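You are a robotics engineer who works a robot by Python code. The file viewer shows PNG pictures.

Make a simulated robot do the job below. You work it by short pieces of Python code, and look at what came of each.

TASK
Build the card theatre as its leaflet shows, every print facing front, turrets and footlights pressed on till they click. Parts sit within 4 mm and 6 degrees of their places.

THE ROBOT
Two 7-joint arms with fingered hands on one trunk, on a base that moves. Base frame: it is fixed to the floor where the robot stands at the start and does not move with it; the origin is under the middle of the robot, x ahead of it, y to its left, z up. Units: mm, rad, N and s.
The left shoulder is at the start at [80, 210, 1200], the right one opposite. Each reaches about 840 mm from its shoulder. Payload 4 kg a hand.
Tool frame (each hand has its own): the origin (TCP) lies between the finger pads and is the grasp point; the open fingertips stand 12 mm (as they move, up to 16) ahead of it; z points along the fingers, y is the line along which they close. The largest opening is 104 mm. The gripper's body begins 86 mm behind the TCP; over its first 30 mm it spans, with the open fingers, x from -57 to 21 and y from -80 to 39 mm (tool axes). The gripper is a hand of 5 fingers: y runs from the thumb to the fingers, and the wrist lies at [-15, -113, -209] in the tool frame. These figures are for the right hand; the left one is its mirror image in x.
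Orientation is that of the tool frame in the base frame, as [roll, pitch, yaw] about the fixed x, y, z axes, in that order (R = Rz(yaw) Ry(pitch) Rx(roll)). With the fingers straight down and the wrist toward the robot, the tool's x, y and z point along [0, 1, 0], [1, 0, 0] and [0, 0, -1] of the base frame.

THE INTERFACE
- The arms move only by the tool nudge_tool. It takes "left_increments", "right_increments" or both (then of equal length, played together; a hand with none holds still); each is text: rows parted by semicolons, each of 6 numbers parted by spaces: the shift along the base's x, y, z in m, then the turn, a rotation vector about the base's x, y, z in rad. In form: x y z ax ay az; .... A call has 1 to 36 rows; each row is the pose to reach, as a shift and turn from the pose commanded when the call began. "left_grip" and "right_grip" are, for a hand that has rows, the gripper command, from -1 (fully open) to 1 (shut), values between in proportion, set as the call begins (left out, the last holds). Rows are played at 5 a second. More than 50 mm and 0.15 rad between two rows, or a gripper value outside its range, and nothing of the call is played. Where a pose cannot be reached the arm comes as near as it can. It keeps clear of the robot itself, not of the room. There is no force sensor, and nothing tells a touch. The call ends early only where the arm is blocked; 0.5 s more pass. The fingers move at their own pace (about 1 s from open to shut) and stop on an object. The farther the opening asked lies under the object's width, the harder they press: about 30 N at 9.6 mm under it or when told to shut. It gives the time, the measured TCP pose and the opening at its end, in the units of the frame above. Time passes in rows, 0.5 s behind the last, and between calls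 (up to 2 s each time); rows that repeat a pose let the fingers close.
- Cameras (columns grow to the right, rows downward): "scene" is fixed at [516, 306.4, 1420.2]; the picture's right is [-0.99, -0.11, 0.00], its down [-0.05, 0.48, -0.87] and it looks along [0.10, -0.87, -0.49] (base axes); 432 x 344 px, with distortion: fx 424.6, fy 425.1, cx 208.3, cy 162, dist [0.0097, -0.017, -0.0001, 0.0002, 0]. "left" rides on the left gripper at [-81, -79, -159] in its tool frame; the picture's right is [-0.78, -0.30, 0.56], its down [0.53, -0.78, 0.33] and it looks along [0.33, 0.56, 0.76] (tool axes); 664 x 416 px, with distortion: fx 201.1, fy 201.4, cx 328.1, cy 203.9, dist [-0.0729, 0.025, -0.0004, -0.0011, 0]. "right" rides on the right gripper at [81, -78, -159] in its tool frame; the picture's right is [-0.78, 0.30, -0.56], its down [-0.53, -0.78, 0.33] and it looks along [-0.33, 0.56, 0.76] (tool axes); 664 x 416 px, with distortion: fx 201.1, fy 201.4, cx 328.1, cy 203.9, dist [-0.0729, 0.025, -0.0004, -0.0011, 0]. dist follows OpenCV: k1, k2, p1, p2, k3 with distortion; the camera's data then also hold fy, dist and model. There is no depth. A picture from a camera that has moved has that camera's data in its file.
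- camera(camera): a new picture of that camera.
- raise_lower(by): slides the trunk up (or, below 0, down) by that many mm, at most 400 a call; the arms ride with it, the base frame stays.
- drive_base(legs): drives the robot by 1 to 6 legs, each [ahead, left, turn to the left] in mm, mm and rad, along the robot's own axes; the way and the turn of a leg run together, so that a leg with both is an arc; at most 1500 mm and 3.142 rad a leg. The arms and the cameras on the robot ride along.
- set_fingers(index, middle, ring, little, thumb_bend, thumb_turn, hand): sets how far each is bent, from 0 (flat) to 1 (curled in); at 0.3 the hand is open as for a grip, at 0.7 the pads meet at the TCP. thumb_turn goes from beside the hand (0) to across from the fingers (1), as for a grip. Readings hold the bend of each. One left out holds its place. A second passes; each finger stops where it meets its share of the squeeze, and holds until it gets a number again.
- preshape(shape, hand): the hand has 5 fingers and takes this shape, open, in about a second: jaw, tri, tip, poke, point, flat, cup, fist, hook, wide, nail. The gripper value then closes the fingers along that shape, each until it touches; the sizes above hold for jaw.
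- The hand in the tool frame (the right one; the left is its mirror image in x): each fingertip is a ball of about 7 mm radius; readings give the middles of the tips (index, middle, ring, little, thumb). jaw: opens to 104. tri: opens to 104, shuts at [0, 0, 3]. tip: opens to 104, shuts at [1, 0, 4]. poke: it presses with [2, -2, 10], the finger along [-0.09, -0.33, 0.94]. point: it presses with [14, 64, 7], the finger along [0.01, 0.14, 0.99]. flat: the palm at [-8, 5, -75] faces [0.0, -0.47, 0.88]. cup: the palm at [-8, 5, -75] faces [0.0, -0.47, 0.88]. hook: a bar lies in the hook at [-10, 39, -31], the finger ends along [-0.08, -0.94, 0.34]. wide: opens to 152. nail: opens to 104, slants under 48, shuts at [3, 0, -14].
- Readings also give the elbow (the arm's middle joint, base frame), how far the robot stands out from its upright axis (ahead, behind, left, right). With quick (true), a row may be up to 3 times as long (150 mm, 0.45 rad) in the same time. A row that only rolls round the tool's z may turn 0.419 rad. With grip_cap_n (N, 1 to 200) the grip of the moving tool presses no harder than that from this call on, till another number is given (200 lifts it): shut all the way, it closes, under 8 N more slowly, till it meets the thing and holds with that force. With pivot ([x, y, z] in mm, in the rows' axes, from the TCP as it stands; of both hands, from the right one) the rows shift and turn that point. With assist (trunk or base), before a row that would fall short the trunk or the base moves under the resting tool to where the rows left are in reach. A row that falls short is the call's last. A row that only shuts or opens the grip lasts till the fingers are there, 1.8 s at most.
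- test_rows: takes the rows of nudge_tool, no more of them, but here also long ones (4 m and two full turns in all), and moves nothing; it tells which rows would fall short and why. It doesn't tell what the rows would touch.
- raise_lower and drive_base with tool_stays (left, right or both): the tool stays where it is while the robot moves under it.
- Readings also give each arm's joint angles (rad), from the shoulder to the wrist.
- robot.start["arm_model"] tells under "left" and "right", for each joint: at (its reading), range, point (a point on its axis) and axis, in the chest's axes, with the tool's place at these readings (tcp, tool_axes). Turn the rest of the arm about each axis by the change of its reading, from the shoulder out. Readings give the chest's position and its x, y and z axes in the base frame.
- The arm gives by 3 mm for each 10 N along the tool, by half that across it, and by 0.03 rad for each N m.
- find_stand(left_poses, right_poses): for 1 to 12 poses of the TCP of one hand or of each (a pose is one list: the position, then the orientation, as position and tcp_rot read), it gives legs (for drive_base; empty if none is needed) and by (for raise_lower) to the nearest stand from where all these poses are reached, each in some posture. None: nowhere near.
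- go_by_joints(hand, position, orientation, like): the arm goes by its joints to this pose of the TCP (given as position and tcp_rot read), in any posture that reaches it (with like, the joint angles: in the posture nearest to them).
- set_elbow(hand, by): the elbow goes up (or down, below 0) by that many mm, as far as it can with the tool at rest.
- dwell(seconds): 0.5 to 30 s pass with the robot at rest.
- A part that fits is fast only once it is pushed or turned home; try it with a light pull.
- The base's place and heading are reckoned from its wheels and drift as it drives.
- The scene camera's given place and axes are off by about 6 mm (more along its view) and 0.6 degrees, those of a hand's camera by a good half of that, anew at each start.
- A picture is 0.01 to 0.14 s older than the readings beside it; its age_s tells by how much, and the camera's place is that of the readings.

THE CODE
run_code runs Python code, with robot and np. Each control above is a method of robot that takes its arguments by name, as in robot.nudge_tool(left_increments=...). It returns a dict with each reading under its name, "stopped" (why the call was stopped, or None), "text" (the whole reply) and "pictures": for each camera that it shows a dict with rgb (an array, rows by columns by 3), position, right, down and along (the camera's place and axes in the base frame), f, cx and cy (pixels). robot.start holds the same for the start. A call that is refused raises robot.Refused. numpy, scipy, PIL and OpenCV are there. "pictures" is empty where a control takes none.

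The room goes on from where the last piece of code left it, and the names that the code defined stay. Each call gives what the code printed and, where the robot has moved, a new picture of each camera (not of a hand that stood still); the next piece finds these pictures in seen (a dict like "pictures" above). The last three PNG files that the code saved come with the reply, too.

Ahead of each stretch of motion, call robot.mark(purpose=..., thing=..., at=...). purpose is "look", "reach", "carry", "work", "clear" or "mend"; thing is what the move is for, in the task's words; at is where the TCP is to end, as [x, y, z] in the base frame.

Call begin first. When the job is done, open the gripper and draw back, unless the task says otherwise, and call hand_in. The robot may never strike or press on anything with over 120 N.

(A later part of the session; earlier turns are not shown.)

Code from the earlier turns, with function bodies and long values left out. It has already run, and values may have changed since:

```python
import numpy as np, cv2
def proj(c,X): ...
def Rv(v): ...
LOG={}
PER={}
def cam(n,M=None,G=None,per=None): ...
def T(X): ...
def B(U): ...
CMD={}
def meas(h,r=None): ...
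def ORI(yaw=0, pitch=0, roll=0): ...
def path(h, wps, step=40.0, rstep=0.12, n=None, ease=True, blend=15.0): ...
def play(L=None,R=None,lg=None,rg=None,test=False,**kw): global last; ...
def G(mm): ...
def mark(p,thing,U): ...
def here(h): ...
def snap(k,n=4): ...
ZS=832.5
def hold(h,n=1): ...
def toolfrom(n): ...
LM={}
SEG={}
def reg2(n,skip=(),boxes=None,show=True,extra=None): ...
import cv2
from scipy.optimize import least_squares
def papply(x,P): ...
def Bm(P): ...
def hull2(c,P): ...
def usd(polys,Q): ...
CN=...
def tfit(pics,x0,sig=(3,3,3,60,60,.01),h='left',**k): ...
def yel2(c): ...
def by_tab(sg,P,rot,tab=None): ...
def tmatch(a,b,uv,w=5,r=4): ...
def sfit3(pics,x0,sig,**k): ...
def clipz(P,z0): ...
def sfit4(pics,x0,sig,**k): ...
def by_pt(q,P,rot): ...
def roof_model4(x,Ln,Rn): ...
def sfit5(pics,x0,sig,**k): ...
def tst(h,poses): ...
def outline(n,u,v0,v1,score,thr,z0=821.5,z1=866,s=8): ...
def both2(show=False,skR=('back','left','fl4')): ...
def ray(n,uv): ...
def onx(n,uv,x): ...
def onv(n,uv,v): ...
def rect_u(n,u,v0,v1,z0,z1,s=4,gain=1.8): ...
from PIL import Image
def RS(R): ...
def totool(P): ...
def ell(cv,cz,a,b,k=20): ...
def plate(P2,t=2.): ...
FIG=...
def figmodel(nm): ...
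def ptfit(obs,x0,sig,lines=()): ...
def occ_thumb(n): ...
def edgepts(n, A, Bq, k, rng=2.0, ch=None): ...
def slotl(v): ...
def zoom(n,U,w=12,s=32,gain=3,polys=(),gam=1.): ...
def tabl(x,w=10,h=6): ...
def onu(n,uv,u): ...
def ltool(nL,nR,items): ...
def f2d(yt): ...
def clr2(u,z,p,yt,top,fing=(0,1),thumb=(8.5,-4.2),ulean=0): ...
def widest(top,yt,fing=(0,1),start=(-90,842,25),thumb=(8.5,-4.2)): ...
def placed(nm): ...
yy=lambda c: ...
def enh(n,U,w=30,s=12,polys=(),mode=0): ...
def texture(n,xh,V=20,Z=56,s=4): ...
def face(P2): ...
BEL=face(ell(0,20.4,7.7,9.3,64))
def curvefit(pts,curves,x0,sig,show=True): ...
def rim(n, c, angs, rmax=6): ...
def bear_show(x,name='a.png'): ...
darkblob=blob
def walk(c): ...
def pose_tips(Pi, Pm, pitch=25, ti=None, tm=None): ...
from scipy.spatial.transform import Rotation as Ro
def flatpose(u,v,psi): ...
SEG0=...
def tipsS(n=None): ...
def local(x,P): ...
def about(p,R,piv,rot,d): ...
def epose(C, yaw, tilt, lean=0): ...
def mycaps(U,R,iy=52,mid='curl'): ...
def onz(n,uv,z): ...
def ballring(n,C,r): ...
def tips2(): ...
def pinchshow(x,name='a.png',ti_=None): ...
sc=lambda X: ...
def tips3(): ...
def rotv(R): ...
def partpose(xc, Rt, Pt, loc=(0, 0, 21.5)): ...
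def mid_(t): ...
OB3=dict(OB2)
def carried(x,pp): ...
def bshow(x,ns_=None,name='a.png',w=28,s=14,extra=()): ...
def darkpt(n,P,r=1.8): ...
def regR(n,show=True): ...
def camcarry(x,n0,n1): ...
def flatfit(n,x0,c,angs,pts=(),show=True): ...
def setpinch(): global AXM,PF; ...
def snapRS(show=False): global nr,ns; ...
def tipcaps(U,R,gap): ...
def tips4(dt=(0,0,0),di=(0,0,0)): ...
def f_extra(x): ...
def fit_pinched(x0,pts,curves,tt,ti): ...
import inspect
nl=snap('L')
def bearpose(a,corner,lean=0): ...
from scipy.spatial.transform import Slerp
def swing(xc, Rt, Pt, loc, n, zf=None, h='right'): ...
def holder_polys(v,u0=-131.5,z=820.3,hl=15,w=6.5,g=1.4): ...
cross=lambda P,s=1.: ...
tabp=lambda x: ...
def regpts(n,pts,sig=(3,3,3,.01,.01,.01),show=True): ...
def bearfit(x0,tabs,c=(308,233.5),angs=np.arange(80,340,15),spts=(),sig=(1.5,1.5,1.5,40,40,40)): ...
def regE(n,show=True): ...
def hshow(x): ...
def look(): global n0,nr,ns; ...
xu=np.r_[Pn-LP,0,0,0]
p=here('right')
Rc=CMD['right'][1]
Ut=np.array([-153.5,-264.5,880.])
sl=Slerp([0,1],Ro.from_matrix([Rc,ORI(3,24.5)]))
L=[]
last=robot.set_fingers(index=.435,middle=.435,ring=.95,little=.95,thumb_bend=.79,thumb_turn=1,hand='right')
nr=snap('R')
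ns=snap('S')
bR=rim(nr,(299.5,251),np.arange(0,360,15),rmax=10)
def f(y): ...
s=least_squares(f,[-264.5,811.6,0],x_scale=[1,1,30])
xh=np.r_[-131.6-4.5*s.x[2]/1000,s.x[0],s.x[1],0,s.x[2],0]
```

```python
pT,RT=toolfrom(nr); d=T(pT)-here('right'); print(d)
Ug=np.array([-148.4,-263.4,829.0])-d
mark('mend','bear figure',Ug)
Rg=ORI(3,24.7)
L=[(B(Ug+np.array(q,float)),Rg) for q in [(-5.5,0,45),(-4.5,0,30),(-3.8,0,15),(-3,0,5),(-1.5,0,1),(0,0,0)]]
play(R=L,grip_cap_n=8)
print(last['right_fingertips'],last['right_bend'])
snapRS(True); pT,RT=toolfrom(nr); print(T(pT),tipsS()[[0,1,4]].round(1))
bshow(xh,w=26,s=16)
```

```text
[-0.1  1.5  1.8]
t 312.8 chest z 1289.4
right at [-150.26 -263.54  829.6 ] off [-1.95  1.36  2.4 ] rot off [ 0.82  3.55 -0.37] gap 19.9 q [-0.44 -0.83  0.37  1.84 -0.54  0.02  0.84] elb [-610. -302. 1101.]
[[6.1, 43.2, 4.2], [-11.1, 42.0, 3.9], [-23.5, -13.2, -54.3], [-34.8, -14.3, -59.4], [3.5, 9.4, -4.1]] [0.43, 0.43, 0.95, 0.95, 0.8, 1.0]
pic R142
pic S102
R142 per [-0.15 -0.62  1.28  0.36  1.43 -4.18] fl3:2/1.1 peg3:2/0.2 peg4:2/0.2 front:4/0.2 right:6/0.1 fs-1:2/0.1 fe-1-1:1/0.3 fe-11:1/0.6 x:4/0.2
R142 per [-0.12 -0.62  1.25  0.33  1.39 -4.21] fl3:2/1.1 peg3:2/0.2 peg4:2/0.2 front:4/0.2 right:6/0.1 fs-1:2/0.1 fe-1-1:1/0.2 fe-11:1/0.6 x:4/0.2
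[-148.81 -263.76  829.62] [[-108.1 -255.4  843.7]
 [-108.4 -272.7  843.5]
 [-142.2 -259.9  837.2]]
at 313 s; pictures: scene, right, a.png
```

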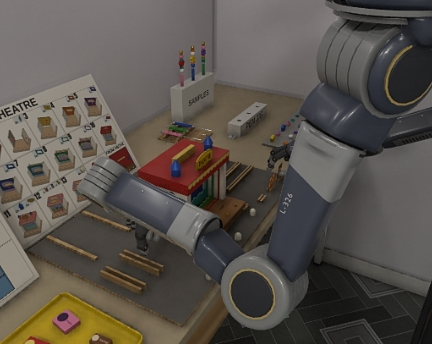

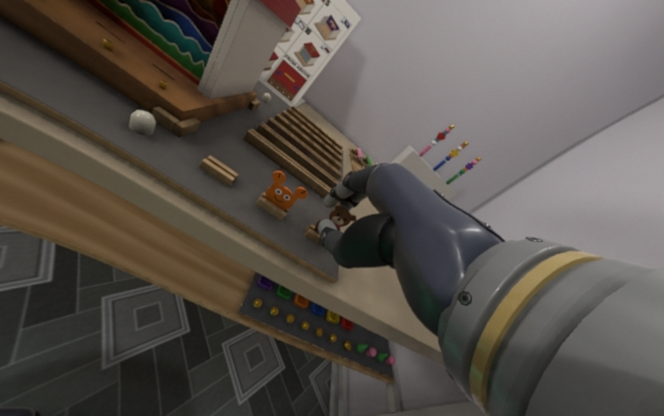

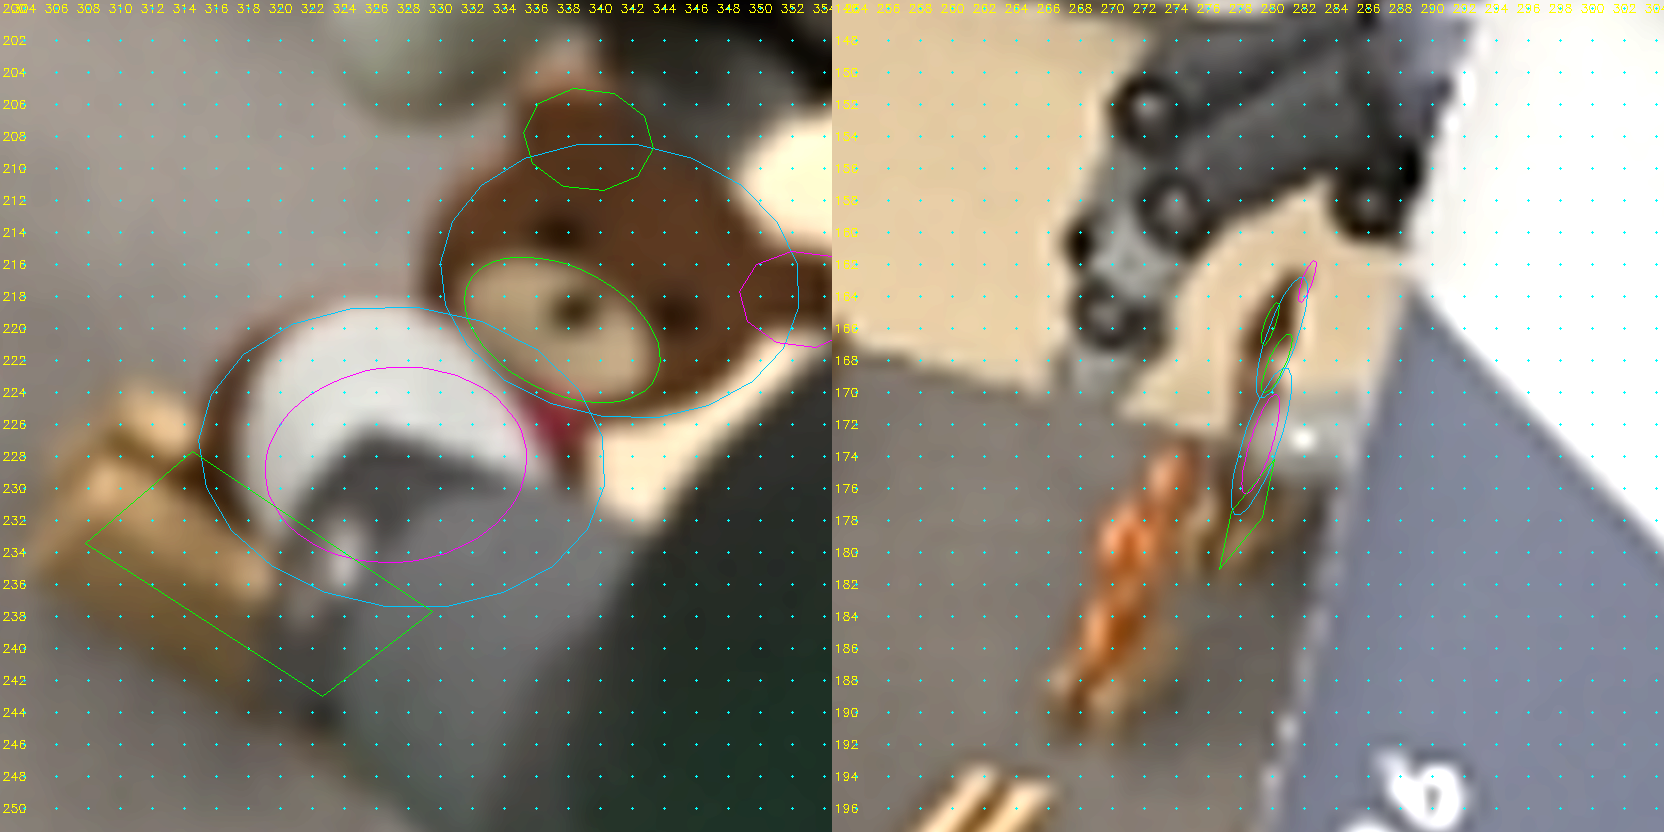

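```python
p=here('right'); 
play(R=[(B(p+np.array([.3,-2.8,-1.6])),Rg)])
last=robot.set_fingers(index=.68,middle=.595,hand='right'); print(last['right_fingertips'],last['right_bend'])
last=robot.dwell(seconds=1.5); print(last['right_fingertips'],last['right_bend'])
snapRS(False); pT,RT=toolfrom(nr); print(T(pT),tipsS()[[0,1,4]].round(1))
bshow(xh,w=26,s=16)
```

```text
t 313.4 chest z 1289.4
right at [-147.28 -268.45  826.9 ] off [ 0.72 -0.75  1.3 ] rot off [2.81 3.66 0.63] gap 19.9 q [-0.45 -0.83  0.38  1.83 -0.53  0.03  0.84] elb [-610. -308. 1103.]
[[8.1, 32.1, 6.5], [-10.9, 30.6, 4.6], [-23.5, -13.2, -54.3], [-34.8, -14.3, -59.4], [3.5, 9.4, -4.1]] [0.49, 0.52, 0.95, 0.95, 0.79, 1.0]
[[7.0, 21.2, 5.9], [-11.2, 22.6, 3.5], [-23.5, -13.2, -54.3], [-34.8, -14.3, -59.4], [2.8, 9.1, -3.6]] [0.58, 0.59, 0.95, 0.95, 0.78, 1.0]
pic R143
pic S103
[-147.18 -268.93  828.76] [[-125.8 -260.8  832.2]
 [-124.6 -278.9  835. ]
 [-140.6 -265.8  835.8]]
at 316 s; pictures: scene, right, a.png
```

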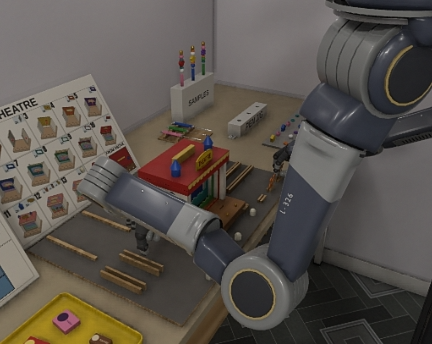

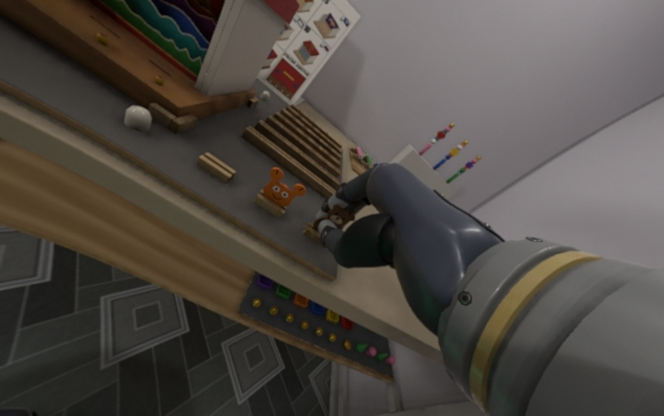

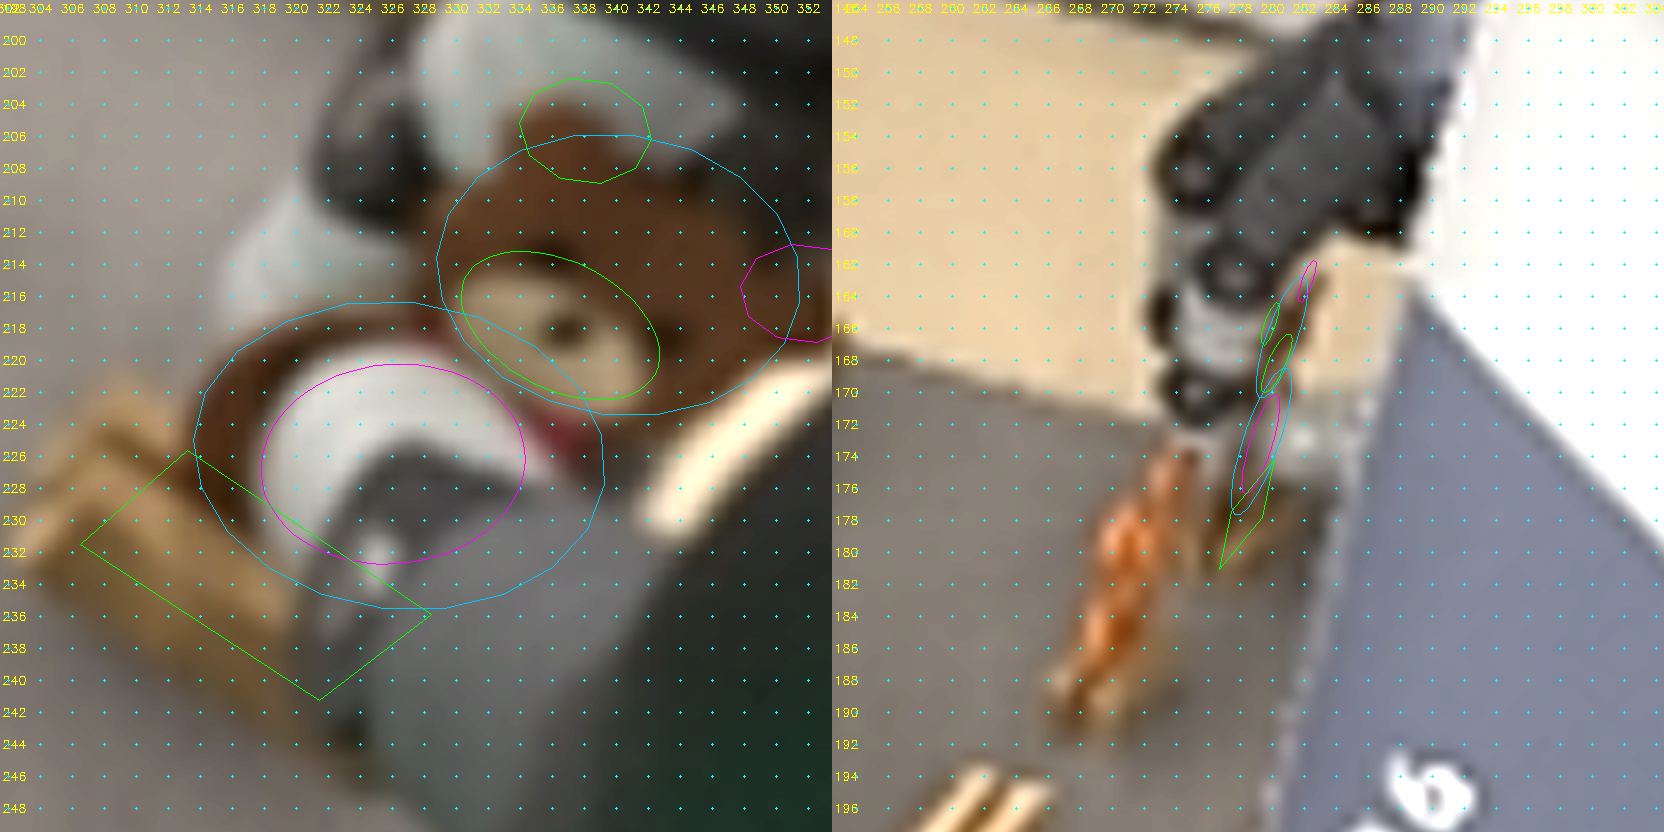

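```python
p=here('right')
mark('carry','bear figure',p+[-1.5,0,24])
play(R=[(B(p+np.array(q,float)),Rg) for q in [(0,0,.2),(0,0,1),(-.3,0,4),(-.7,0,9),(-1.2,0,16),(-1.5,0,24)]])
print(last['right_fingertips'],last['right_bend'])
n0=nr; snapRS(False); pT,RT=toolfrom(nr); print(T(pT),tipsS()[[0,1,4]].round(1))
xg=camcarry(xh,n0,nr)
bshow(xg,w=32,s=14)
Image.fromarray(np.hstack([zoom(n,papply(xg,(0,0,24)),w=w,s=s,gain=2.4) for n,w,s in((nr,32,14),(ns,16,28))])).save('b.png')
```

```text
t 317.7 chest z 1289.4
right at [-149.45 -265.81  851.  ] off [0.05 1.89 1.4 ] rot off [ 0.82  3.55 -0.37] gap 0.5 q [-0.49 -0.89  0.39  1.92 -0.5  -0.03  0.86] elb [-616. -320. 1114.]
[[6.6, 19.8, 6.1], [-11.2, 22.6, 3.5], [-23.5, -13.2, -54.3], [-34.8, -14.3, -59.4], [2.9, 8.8, -3.0]] [0.58, 0.58, 0.95, 0.95, 0.78, 1.0]
pic R144
pic S104
[-148.06 -266.25  850.9 ] [[-127.9 -258.6  853.5]
 [-125.5 -276.3  857.1]
 [-141.5 -263.   857.3]]
at 318 s; pictures: scene, right, a.png, b.png
```

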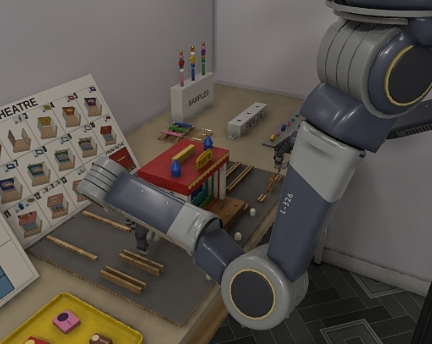

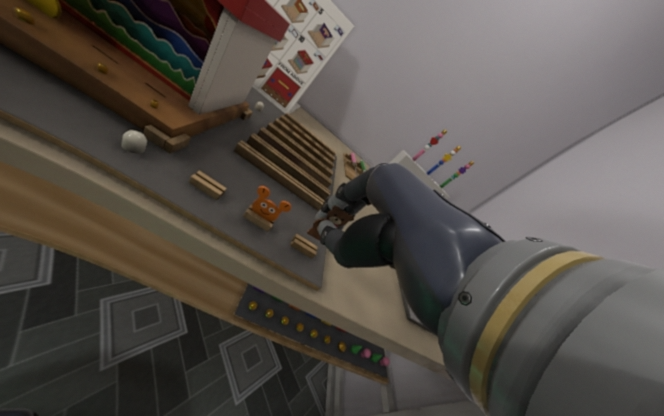

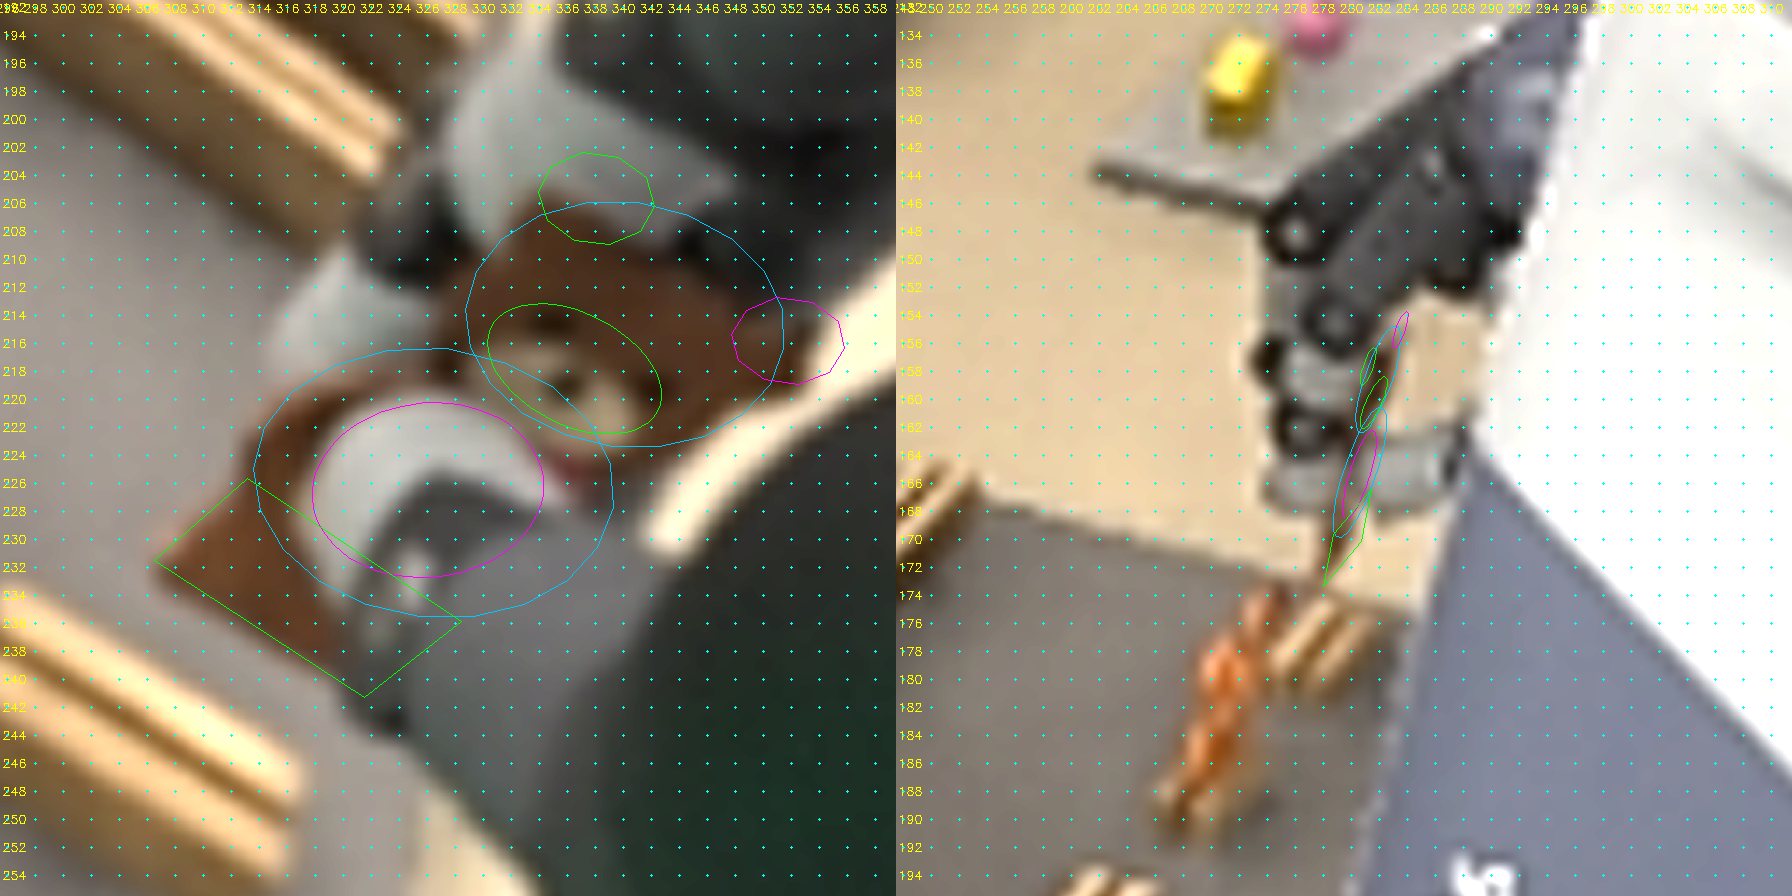

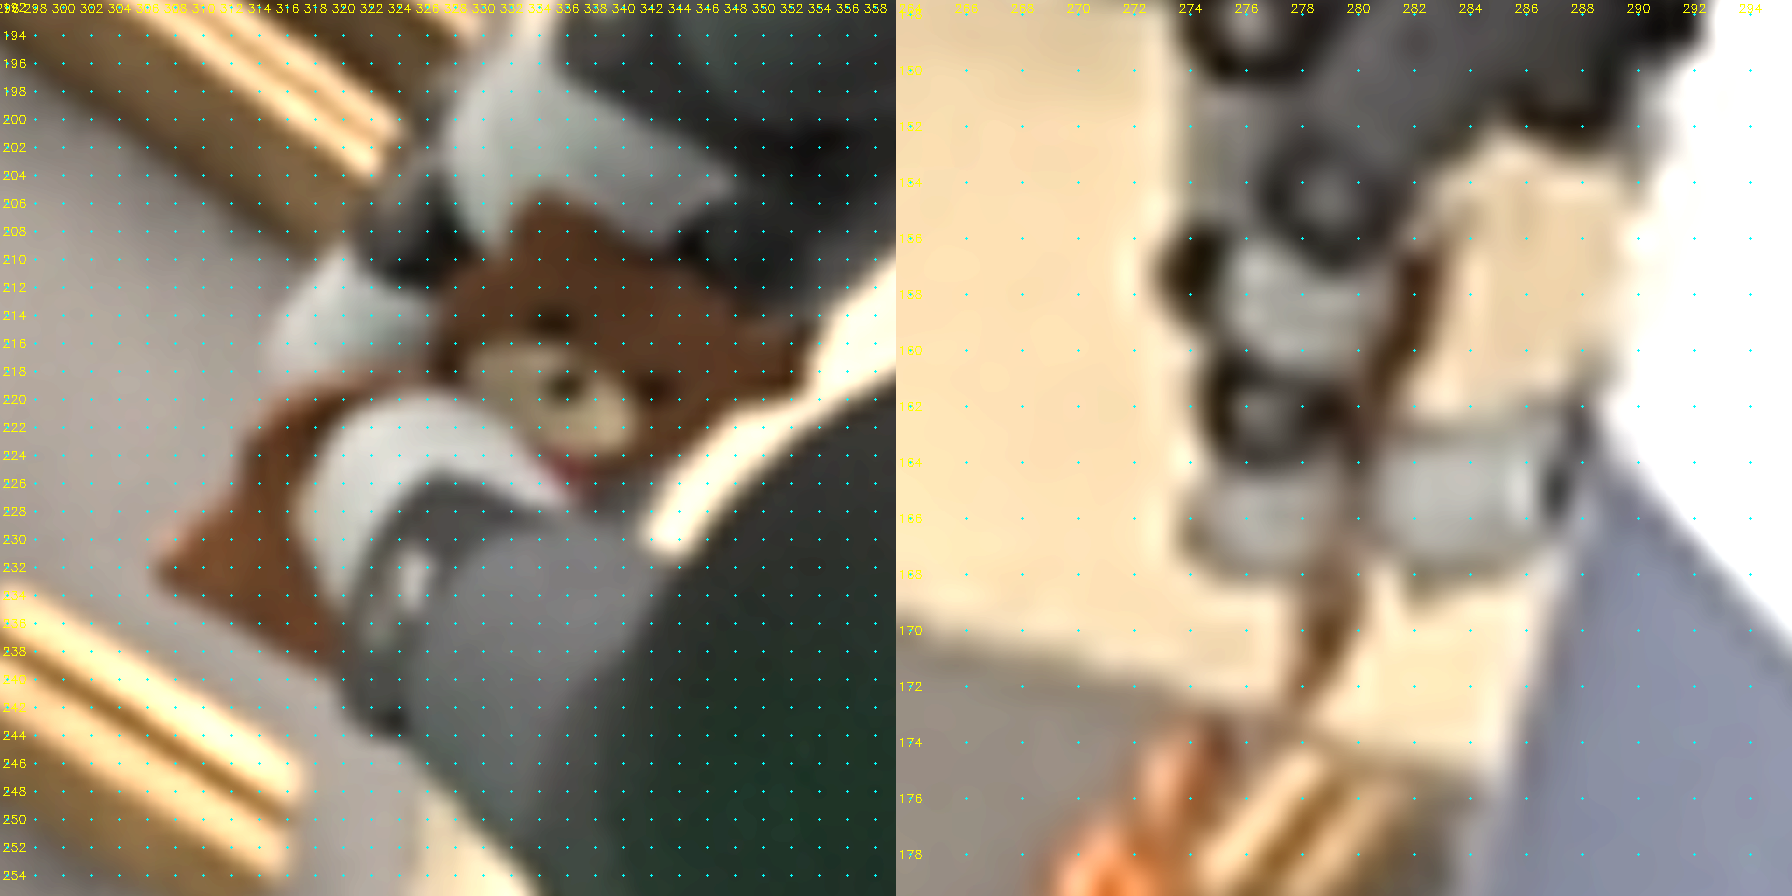

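```python
def onpart(n,uv,x,d=-1):
    c=cam(n)
    def f(y): return proj(c,B(papply(x,(d,y[0],y[1]))))-np.array(uv)
    return least_squares(f,[0,30.]).x
for lean in (-40,-65,-90):
    x_=np.r_[-131.6-4.5*lean/1000,-264.5,812.3,0,lean,0]
    print(lean,[onpart(n,darkblob(n,np.array(uv,float),1.4),x_).round(1) for n,uvs in (('R141',[(307,240),(313.4,244.1),(308.3,243.5)]),('R142',[(337.6,214),(344.6,219.2),(338.4,218.8)])) for uv in uvs])
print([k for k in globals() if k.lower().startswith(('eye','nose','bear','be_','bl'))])
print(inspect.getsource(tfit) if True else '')
```

```text
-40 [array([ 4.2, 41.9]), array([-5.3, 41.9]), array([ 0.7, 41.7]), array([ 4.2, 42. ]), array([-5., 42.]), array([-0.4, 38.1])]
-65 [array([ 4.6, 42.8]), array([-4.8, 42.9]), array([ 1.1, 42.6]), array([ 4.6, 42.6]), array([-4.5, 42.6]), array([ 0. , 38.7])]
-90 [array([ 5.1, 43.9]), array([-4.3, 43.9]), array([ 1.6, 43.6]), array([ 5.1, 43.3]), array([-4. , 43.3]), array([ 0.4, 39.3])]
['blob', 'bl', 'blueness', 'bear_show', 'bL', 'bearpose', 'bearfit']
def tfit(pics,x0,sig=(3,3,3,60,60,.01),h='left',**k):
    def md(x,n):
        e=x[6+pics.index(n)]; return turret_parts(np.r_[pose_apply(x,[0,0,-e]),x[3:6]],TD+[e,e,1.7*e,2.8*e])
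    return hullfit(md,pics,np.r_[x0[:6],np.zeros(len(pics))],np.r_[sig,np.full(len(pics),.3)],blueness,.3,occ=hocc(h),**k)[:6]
at 318 s; pictures: none, as the robot has not moved
```

```python
BP=[(-1,4.6,42.7),(-1,-4.6,42.7),(-1,0,38.7)]
def bearfit2(x0,tabs,edge=(),spts=(),sig=(2,2,2,60,100,100),uvs=None,r=1.3):
    x0=np.array(x0,float); sig=np.array(sig,float)
    uvs=uvs or [proj(cam(nr),B(papply(x0,P))) for P in BP]
    ob=[darkblob(nr,np.array(uv,float),r) for uv in uvs]; print(np.round(ob,1).tolist())
    def f(x):
        r=[(proj(cam(nr),B(papply(x,P)))-uv)/.25 for P,uv in zip(BP,ob)]+[(proj(cam(nr),B(papply(x,P)))-np.array(uv))/.4 for P,uv in tabs]+[(proj(cam(n),B(papply(x,P)))-np.array(uv))/np.array(s) for n,P,uv,s in spts]
        for n,Pa,Pb,uv in edge:
            a,b=proj(cam(n),B(papply(x,Pa))),proj(cam(n),B(papply(x,Pb))); e=(b-a)/np.linalg.norm(b-a); r.append([((uv[0]-a[0])*e[1]-(uv[1]-a[1])*e[0])/.3])
        return np.concatenate(r+[(x-x0)/sig])
    s=least_squares(f,x0,x_scale=sig,loss='soft_l1'); print('x',s.x.round(1),'sd',np.sqrt(np.diag(np.linalg.inv(s.jac.T@s.jac))).round(1),'\nres',s.fun.round(1)); return s.x
xg=bearfit2(xg,[((-1,10,0),(306.3,232.4))],edge=[(nr,(-1,10,0),(-1,-10,0),(318,239.5))],spts=[(ns,(0,10,0),(277.8,173.2),(.4,.6)),(ns,(0,8.5,49),(282.2,157.6),(.4,.8))],uvs=[(334.8,214.3),(342.2,219.5),(335.8,219)])
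bshow(xg,w=32,s=14); print(local(xg,tipsS()[[0,1,4]]).round(1))
```

```text
[[335.2, 214.6], [342.3, 219.3], [336.0, 219.0]]
x [-132.9 -264.9  837.3  -36.5 -170.9   28.3] sd [ 0.8  0.6  0.6 14.3 11.9 40. ] 
res [-1.2 -0.8  1.2  0.6  0.4  0.1 -0.6  0.2 -0.1  0.5 -0.2  1.3 -0.2 -0.  -0.1 -0.3 -0.6 -0.8  0.3]
[[  7.9   5.6  15.4]
 [ 10.3 -12.3  17.9]
 [ -5.    1.4  21.2]]
at 318 s; pictures: a.png
```

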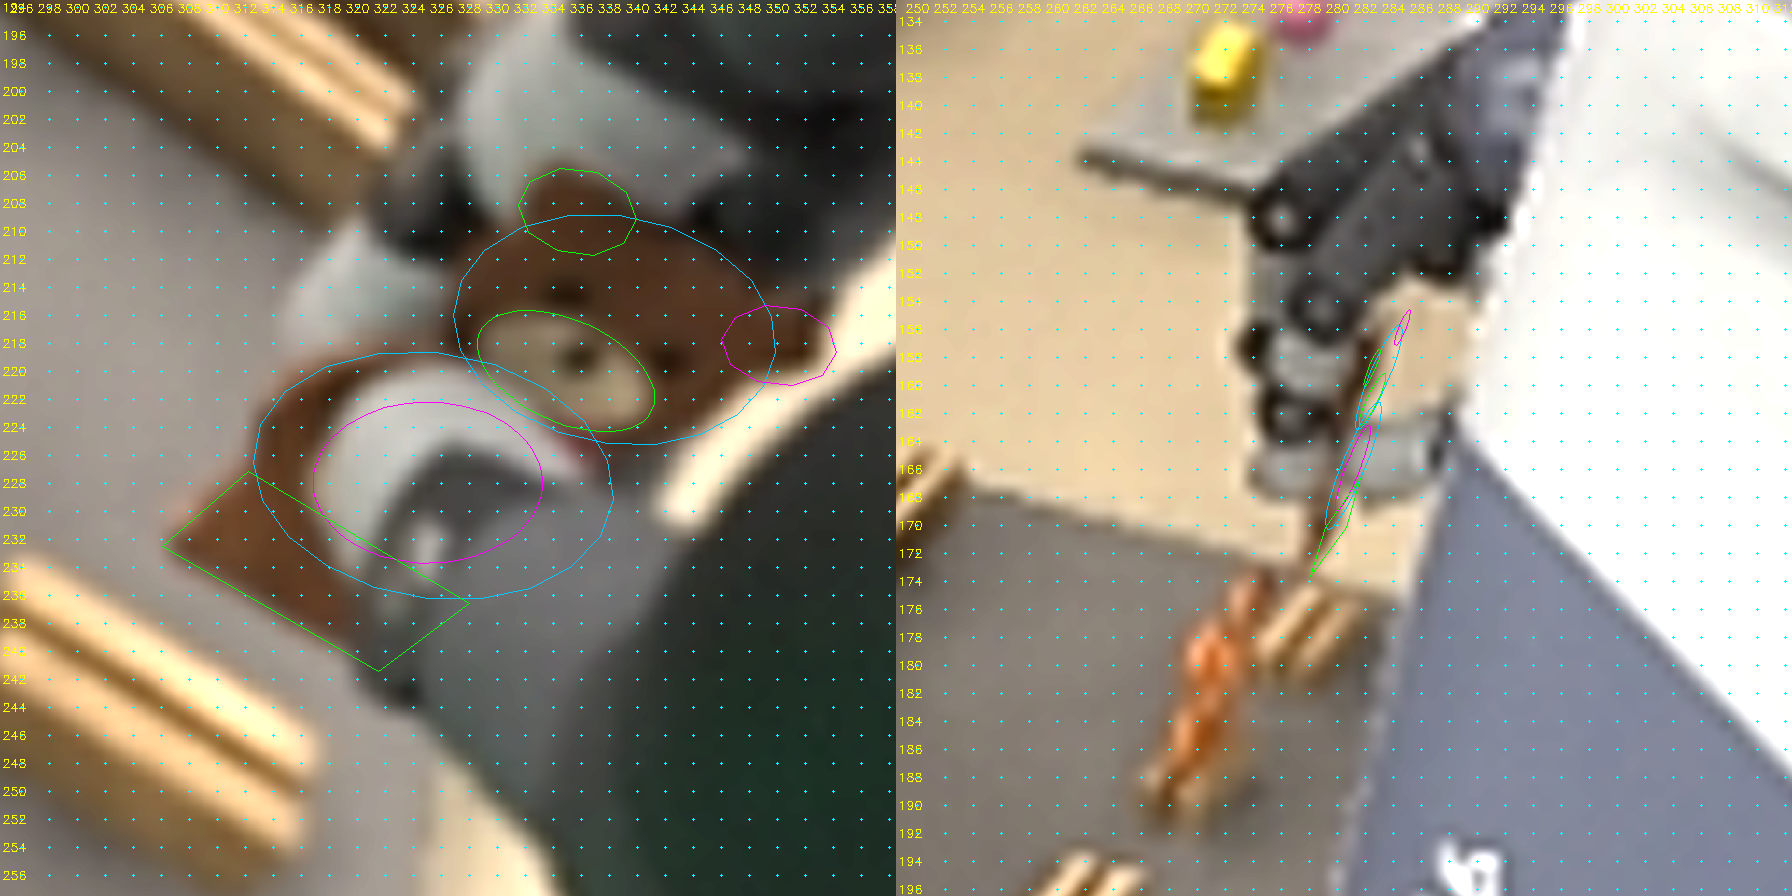

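```python
cR=T(cam(nr)['position']); dr=(papply(xg,(0,0,22))-cR); dr/=np.linalg.norm(dr)
xg2=xg.copy(); xg2[:3]+=2.2*dr; print(xg2)
pT,RT=toolfrom(nr); TC=T(pT); rel=TC-xg2[:3]; print(rel)
for p in (25,23,21,20):
    D=Rv(np.array([0,np.radians(24.7-p),0])); r=D@rel
    print(p,'lean',round(np.degrees(xg2[4]/1000)+24.7-p,1),[(round(-71.8+r[0],1),round(832.8-d+r[2],1),{k:round(v,1) for k,v in clr2(-71.8+r[0],832.8-d+r[2],p,21,800).items() if k in('roof','pros','strip','floor')}) for d in (-3,4,9)])
    print('   open',[{k:round(v,1) for k,v in clr2(-71.8+r[0]-du,832.8-9+r[2],p,yt,877).items()} for yt,du in ((27,0),(32,2))])
print(f2d(21))
print(SEG.keys(),SEG0.keys(),LM.keys())
```

```text
[-131.18 -265.69  836.11  -36.52 -170.93   28.26]
[-16.89  -0.56  14.79]
25 lean -10.1 [(np.float64(-88.8), np.float64(850.5), {'roof': np.float64(9.2), 'pros': np.float64(11.8), 'strip': np.float64(16.4), 'floor': np.float64(14.6)}), (np.float64(-88.8), np.float64(843.5), {'roof': np.float64(13.9), 'pros': np.float64(16.6), 'strip': np.float64(12.8), 'floor': np.float64(7.6)}), (np.float64(-88.8), np.float64(838.5), {'roof': np.float64(17.4), 'pros': np.float64(20.0), 'strip': np.float64(10.7), 'floor': np.float64(2.6)})]
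   open [{'fig': np.float64(-3.1), 'roof': np.float64(16.7), 'pros': np.float64(18.2), 'strip': np.float64(6.9), 'green': np.float64(14.5), 'floor': np.float64(5.1)}, {'fig': np.float64(-1.9), 'roof': np.float64(17.5), 'pros': np.float64(18.2), 'strip': np.float64(5.6), 'green': np.float64(14.5), 'floor': np.float64(5.1)}]
23 lean -8.1 [(np.float64(-88.2), np.float64(851.1), {'roof': np.float64(6.9), 'pros': np.float64(10.1), 'strip': np.float64(15.8), 'floor': np.float64(14.4)}), (np.float64(-88.2), np.float64(844.1), {'roof': np.float64(11.2), 'pros': np.float64(14.5), 'strip': np.float64(12.2), 'floor': np.float64(7.4)}), (np.float64(-88.2), np.float64(839.1), {'roof': np.float64(14.4), 'pros': np.float64(17.8), 'strip': np.float64(9.8), 'floor': np.float64(2.4)})]
   open [{'fig': np.float64(-1.4), 'roof': np.float64(14.1), 'pros': np.float64(16.4), 'strip': np.float64(6.1), 'green': np.float64(13.0), 'floor': np.float64(4.8)}, {'fig': np.float64(-0.2), 'roof': np.float64(15.0), 'pros': np.float64(16.3), 'strip': np.float64(4.6), 'green': np.float64(12.9), 'floor': np.float64(5.5)}]
21 lean -6.1 [(np.float64(-87.7), np.float64(851.6), {'roof': np.float64(4.0), 'pros': np.float64(8.1), 'strip': np.float64(15.1), 'floor': np.float64(14.2)}), (np.float64(-87.7), np.float64(844.6), {'roof': np.float64(8.4), 'pros': np.float64(12.5), 'strip': np.float64(11.5), 'floor': np.float64(7.2)}), (np.float64(-87.7), np.float64(839.6), {'roof': np.float64(11.6), 'pros': np.float64(15.6), 'strip': np.float64(8.9), 'floor': np.float64(2.2)})]
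   open [{'fig': np.float64(-0.2), 'roof': np.float64(11.2), 'pros': np.float64(14.2), 'strip': np.float64(5.3), 'green': np.float64(11.5), 'floor': np.float64(4.4)}, {'fig': np.float64(1.4), 'roof': np.float64(12.4), 'pros': np.float64(14.5), 'strip': np.float64(3.7), 'green': np.float64(11.4), 'floor': np.float64(5.8)}]
20 lean -5.1 [(np.float64(-87.4), np.float64(851.9), {'roof': np.float64(2.7), 'pros': np.float64(7.0), 'strip': np.float64(14.8), 'floor': np.float64(14.1)}), (np.float64(-87.4), np.float64(844.9), {'roof': np.float64(6.9), 'pros': np.float64(11.3), 'strip': np.float64(11.2), 'floor': np.float64(7.1)}), (np.float64(-87.4), np.float64(839.9), {'roof': np.float64(10.2), 'pros': np.float64(14.5), 'strip': np.float64(8.4), 'floor': np.float64(2.1)})]
   open [{'fig': np.float64(-0.6), 'roof': np.float64(9.9), 'pros': np.float64(13.1), 'strip': np.float64(4.9), 'green': np.float64(10.7), 'floor': np.float64(4.2)}, {'fig': np.float64(1.4), 'roof': np.float64(11.0), 'pros': np.float64(13.4), 'strip': np.float64(3.2), 'green': np.float64(10.6), 'floor': np.float64(5.9)}]
([(21, 5.5, 7), (31.08, -8.58, 7.8), (36.04, -33.74, 9), (30, -80, 10.5)], [(21, 3.3, 7), (40.6, -7.24, 8), (51.38, -33.32, 9.5), (35, -82, 10.5)])
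dict_keys(['front', 'back', 'left', 'right', 'fs-1', 'fe-1-1', 'fe-11']) dict_keys(['fs0', 'fe0-1', 'fe01']) dict_keys(['fl1', 'fl2', 'fl3', 'fl4', 'peg1', 'peg2', 'peg3', 'peg4'])
at 318 s; pictures: none, as the robot has not moved
```

```python
Rh=ORI(2,23.3)
D=Rv(np.array([0,np.radians(1.4),0])); tg=np.array([-73,0,837.5])+D@rel-np.array([-1.5,1.8,1.3]); print(tg)
mark('carry','bear figure',tg)
W=[(np.array([-149,-258,879.]),Rg),(np.array([-143,-170,879.]),Rg),(np.array([-120,-50,863.]),Rh),(np.array([-108,tg[1],857.]),Rh),(tg,Rh)]
L=path('right',W,step=32,blend=14)
print(len(L)); print([ (T(q[0]).round(0).tolist(),round(clr2(T(q[0])[0],T(q[0])[2],23.3,22,800)['roof'],1)) for q in L])
play(R=L)
print(last['right_fingertips'],last['right_bend'])
SEG.update(SEG0)
n0=nr; PER[nr]=PER['R108'].copy() if False else PER[nr]
pl,pr=PER[nl],PER['R108']; nl=snap('L',4); nr=snap('R',4); ns=snap('S'); PER[nl]=pl.copy(); PER[nr]=pr.copy()
for k in SEG0: SEG.pop(k)
reg2(nl,skip=('back','left','right','fl4'),show=True); reg2(nr,skip=('back','left','fl4'),show=True)
xs=camcarry(xg2,n0,nr); print(xs)
def sshow(x,v,name='a.png',model='bear'):
    pl_=[slotl(v)]+tabp(x)
    Image.fromarray(np.hstack([zoom(nr,(-71.8,v,850),w=32,s=14,gain=2.6,polys=pl_+[papply(x,face(np.r_[np.array(P,float),np.array(P,float)[:1]])) for P in FIG[model][:-1]]),zoom(nl,(-71.8,v,848),w=28,s=16,gain=2.6,polys=pl_+[papply(x,face(np.r_[np.array(P,float),np.array(P,float)[:1]])) for P in FIG[model][:-1]])])).save(name)
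    Image.fromarray(np.hstack([zoom(nr,(-71.8,v,836),w=16,s=28,gain=3.2),zoom(nl,(-71.8,v,836),w=14,s=32,gain=3.2)])).save('b.png')
sshow(xs,0)
```

```text
[-88.02  -2.36 851.39]
12
[([-149.0, -263.0, 864.0], np.float64(46.4)), ([-148.0, -245.0, 879.0], np.float64(40.5)), ([-146.0, -215.0, 879.0], np.float64(38.5)), ([-144.0, -185.0, 879.0], np.float64(36.5)), ([-140.0, -156.0, 877.0], np.float64(33.3)), ([-135.0, -127.0, 873.0], np.float64(29.3)), ([-129.0, -98.0, 869.0], np.float64(26.0)), ([-124.0, -70.0, 866.0], np.float64(23.8)), ([-118.0, -41.0, 862.0], np.float64(21.8)), ([-111.0, -12.0, 858.0], np.float64(18.8)), ([-98.0, -2.0, 854.0], np.float64(12.0)), ([-88.0, -2.0, 851.0], np.float64(6.5))]
t 320.5 chest z 1290.6
right at [-89.95  -0.54 852.6 ] off [-1.93  1.82  1.21] rot off [-2.19  4.99  4.07] gap 0.4 q [ 0.3  -0.43 -0.89  1.71 -1.18 -0.65  1.04] elb [-529. -186. 1020.]
[[6.6, 19.8, 6.1], [-11.2, 22.6, 3.5], [-23.5, -13.2, -54.3], [-34.8, -14.3, -59.4], [2.9, 8.8, -3.0]] [0.58, 0.58, 0.95, 0.95, 0.78, 1.0]
pic L126
pic R145
pic S105
L126 per [-0.12 -0.72 -0.35  1.51 -0.29 -1.26] fl1:2/0.7 fl2:2/0.2 fl3:2/0.2 peg1:2/0.3 peg2:2/0.3 peg3:2/0.3 front:7/0.3
R145 per [ 0.93  0.41  0.94  0.16  2.03 -1.72] fl1:2/1.5 fl2:2/0.1 fl3:2/0.6 peg1:2/0.4 peg2:2/0.1 front:4/0.3
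[ -71.64   -0.15  836.35  -38.37 -144.11   15.3 ]
at 321 s; pictures: scene, right, a.png, b.png
```

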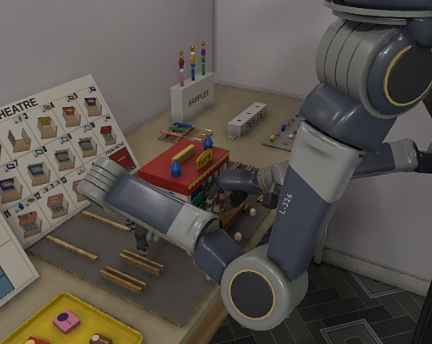

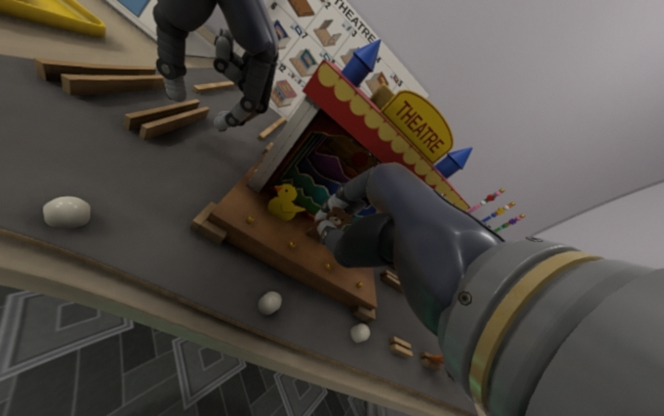

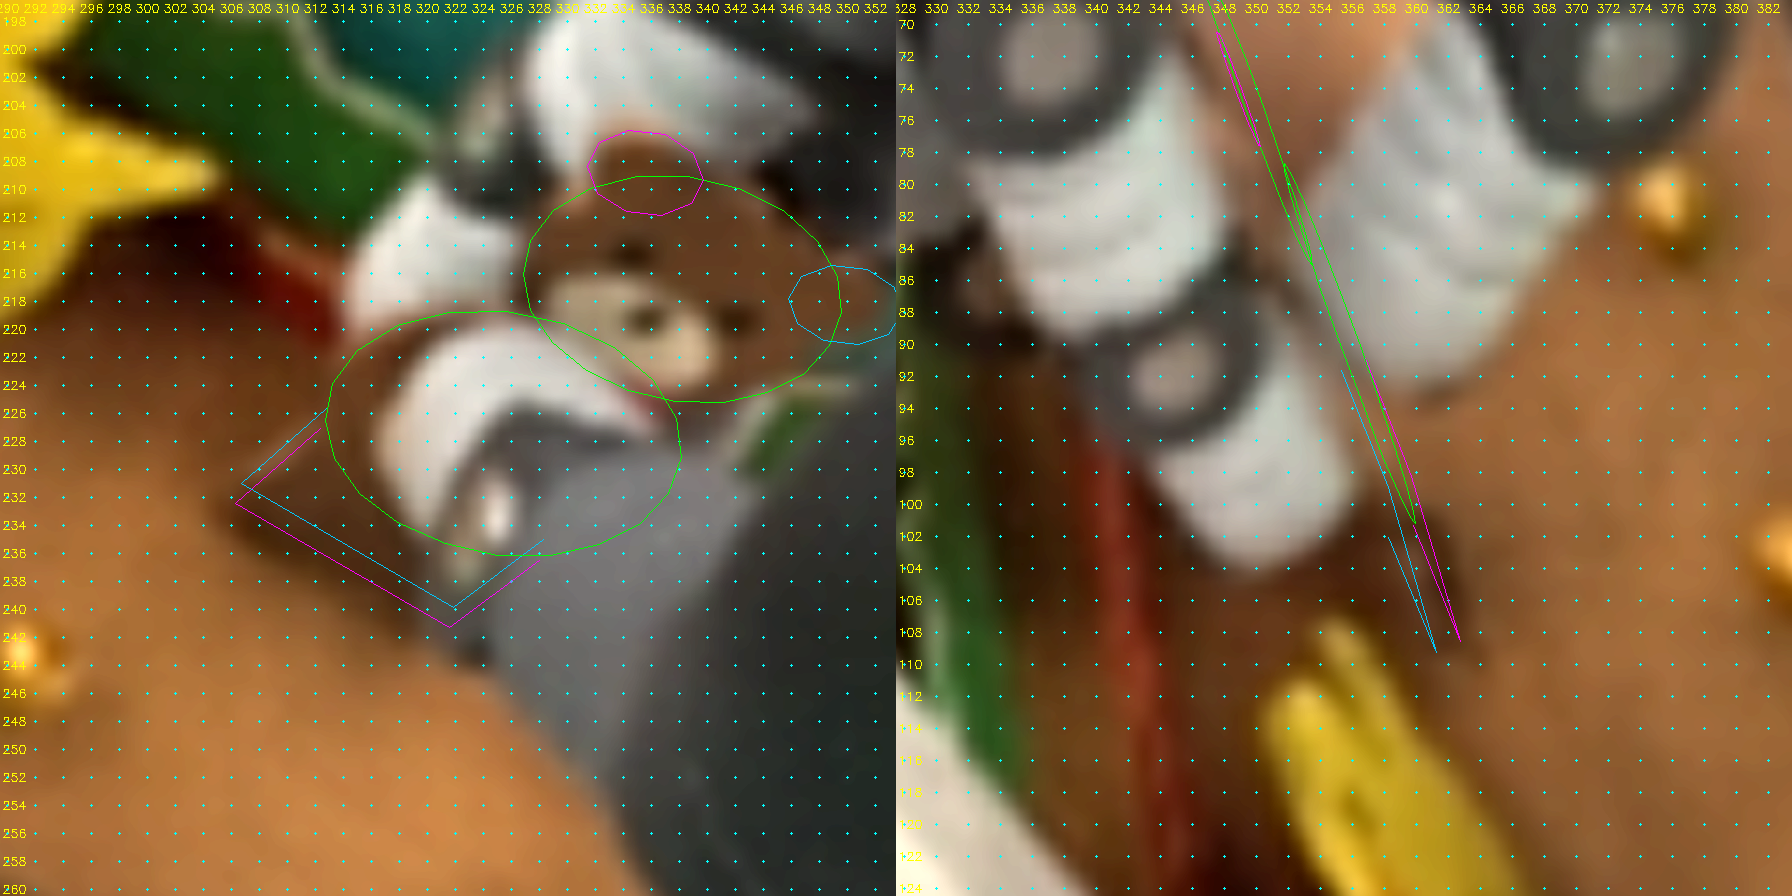

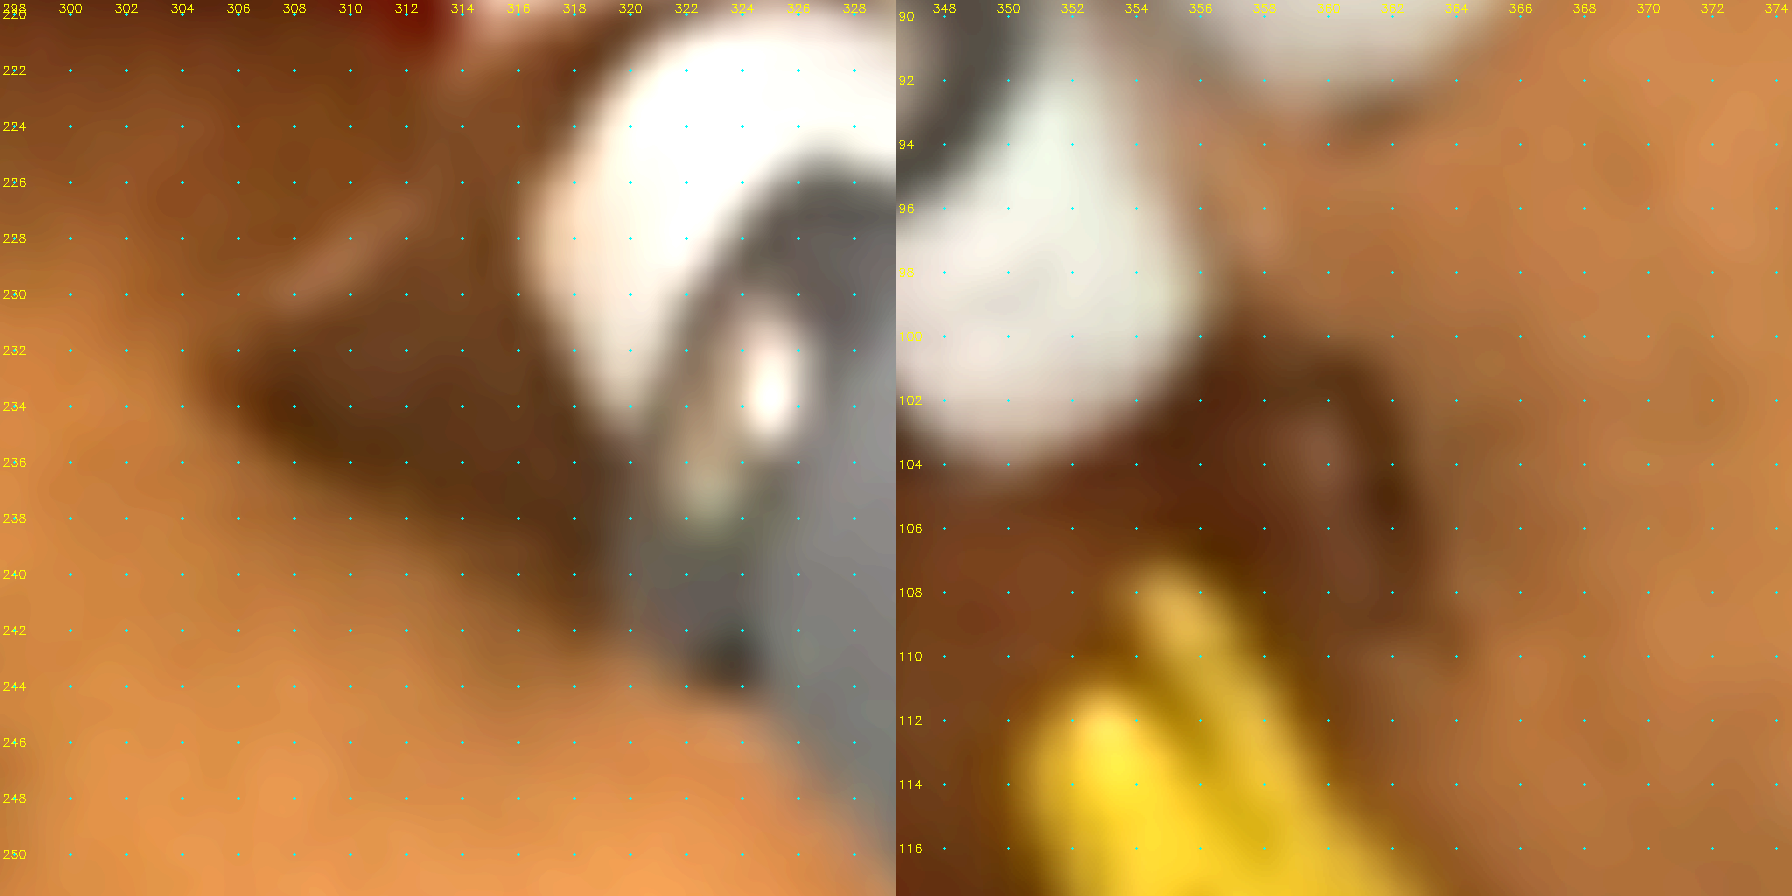

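```python
print(np.array(slotl(0)))
def slotp(v,z=ZS): return np.array([(-73.2,v+10.4,z),(-73.2,v-10.4,z),(-70.4,v-10.4,z),(-70.4,v+10.4,z),(-73.2,v+10.4,z)])
def zst(n,U,w,s,polys=(),lo=1,hi=70,ch=None):
    im=zoom(n,U,w=w,s=s,gain=1); raw=zoom(n,U,w=w,s=s,gain=1)
    uv=proj(cam(n),B(np.array(U,float))); o=np.round(uv-w).astype(int); N=2*w*s
    gx,gy=np.meshgrid((np.arange(N)+.5)/s-.5+o[0],(np.arange(N)+.5)/s-.5+o[1])
    a=cv2.remap(np.asarray(LOG[n]['rgb'],np.float32),gx.astype(np.float32),gy.astype(np.float32),cv2.INTER_CUBIC)
    l,h=np.percentile(a,lo,axis=(0,1)),np.percentile(a,hi,axis=(0,1)); im=(np.clip((a-l)/(h-l),0,1)*255).astype(np.uint8).copy()
    f=lambda q:tuple(np.round((np.array(q)-o+.5)*s).astype(int).tolist())
    for x in range(o[0],o[0]+2*w):
        if x%2==0: cv2.putText(im,str(x),(f((x,0))[0]-12,12),0,.4,(255,0,0),1)
    for y in range(o[1],o[1]+2*w):
        if y%2==0:
            cv2.putText(im,str(y),(2,f((0,y))[1]+4),0,.4,(255,0,0),1)
            for x in range(o[0],o[0]+2*w):
                if x%2==0: cv2.circle(im,f((x,y)),1,(0,255,255),-1)
    for k,P in enumerate(polys):
        q=proj(cam(n),Bm(P))
        for a_,b_ in zip(q[:-1],q[1:]): cv2.line(im,f(a_),f(b_),[(0,255,0),(255,0,255),(0,200,255)][k%3],1)
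    return im
def sshow2(x,v):
    pl_=[slotp(v)]+tabp(x)
    Image.fromarray(np.vstack([np.hstack([zst(nr,(-71.8,v+4,836),12,36,p_,hi=60),zst(nl,(-71.8,v+2,837),12,36,p_,hi=60)]) for p_ in((),pl_)])).save('a.png')
sshow2(xs,0)
Image.fromarray(zoom(nl,(-75,0,862),w=34,s=20,gain=2,polys=[papply(xs,[(0,10,0),(0,10,12),(0,12.7,21),(0,8.5,33),(0,10.8,42),(0,12.3,49),(0,8.5,53)])])).save('b.png')
```

```text
[[[-73.2  -10.4  832.83]
  [-73.2   10.4  832.83]
  [-70.4   10.4  832.83]
  [-70.4  -10.4  832.83]
  [-73.2  -10.4  832.83]]]
at 321 s; pictures: a.png, b.png
```

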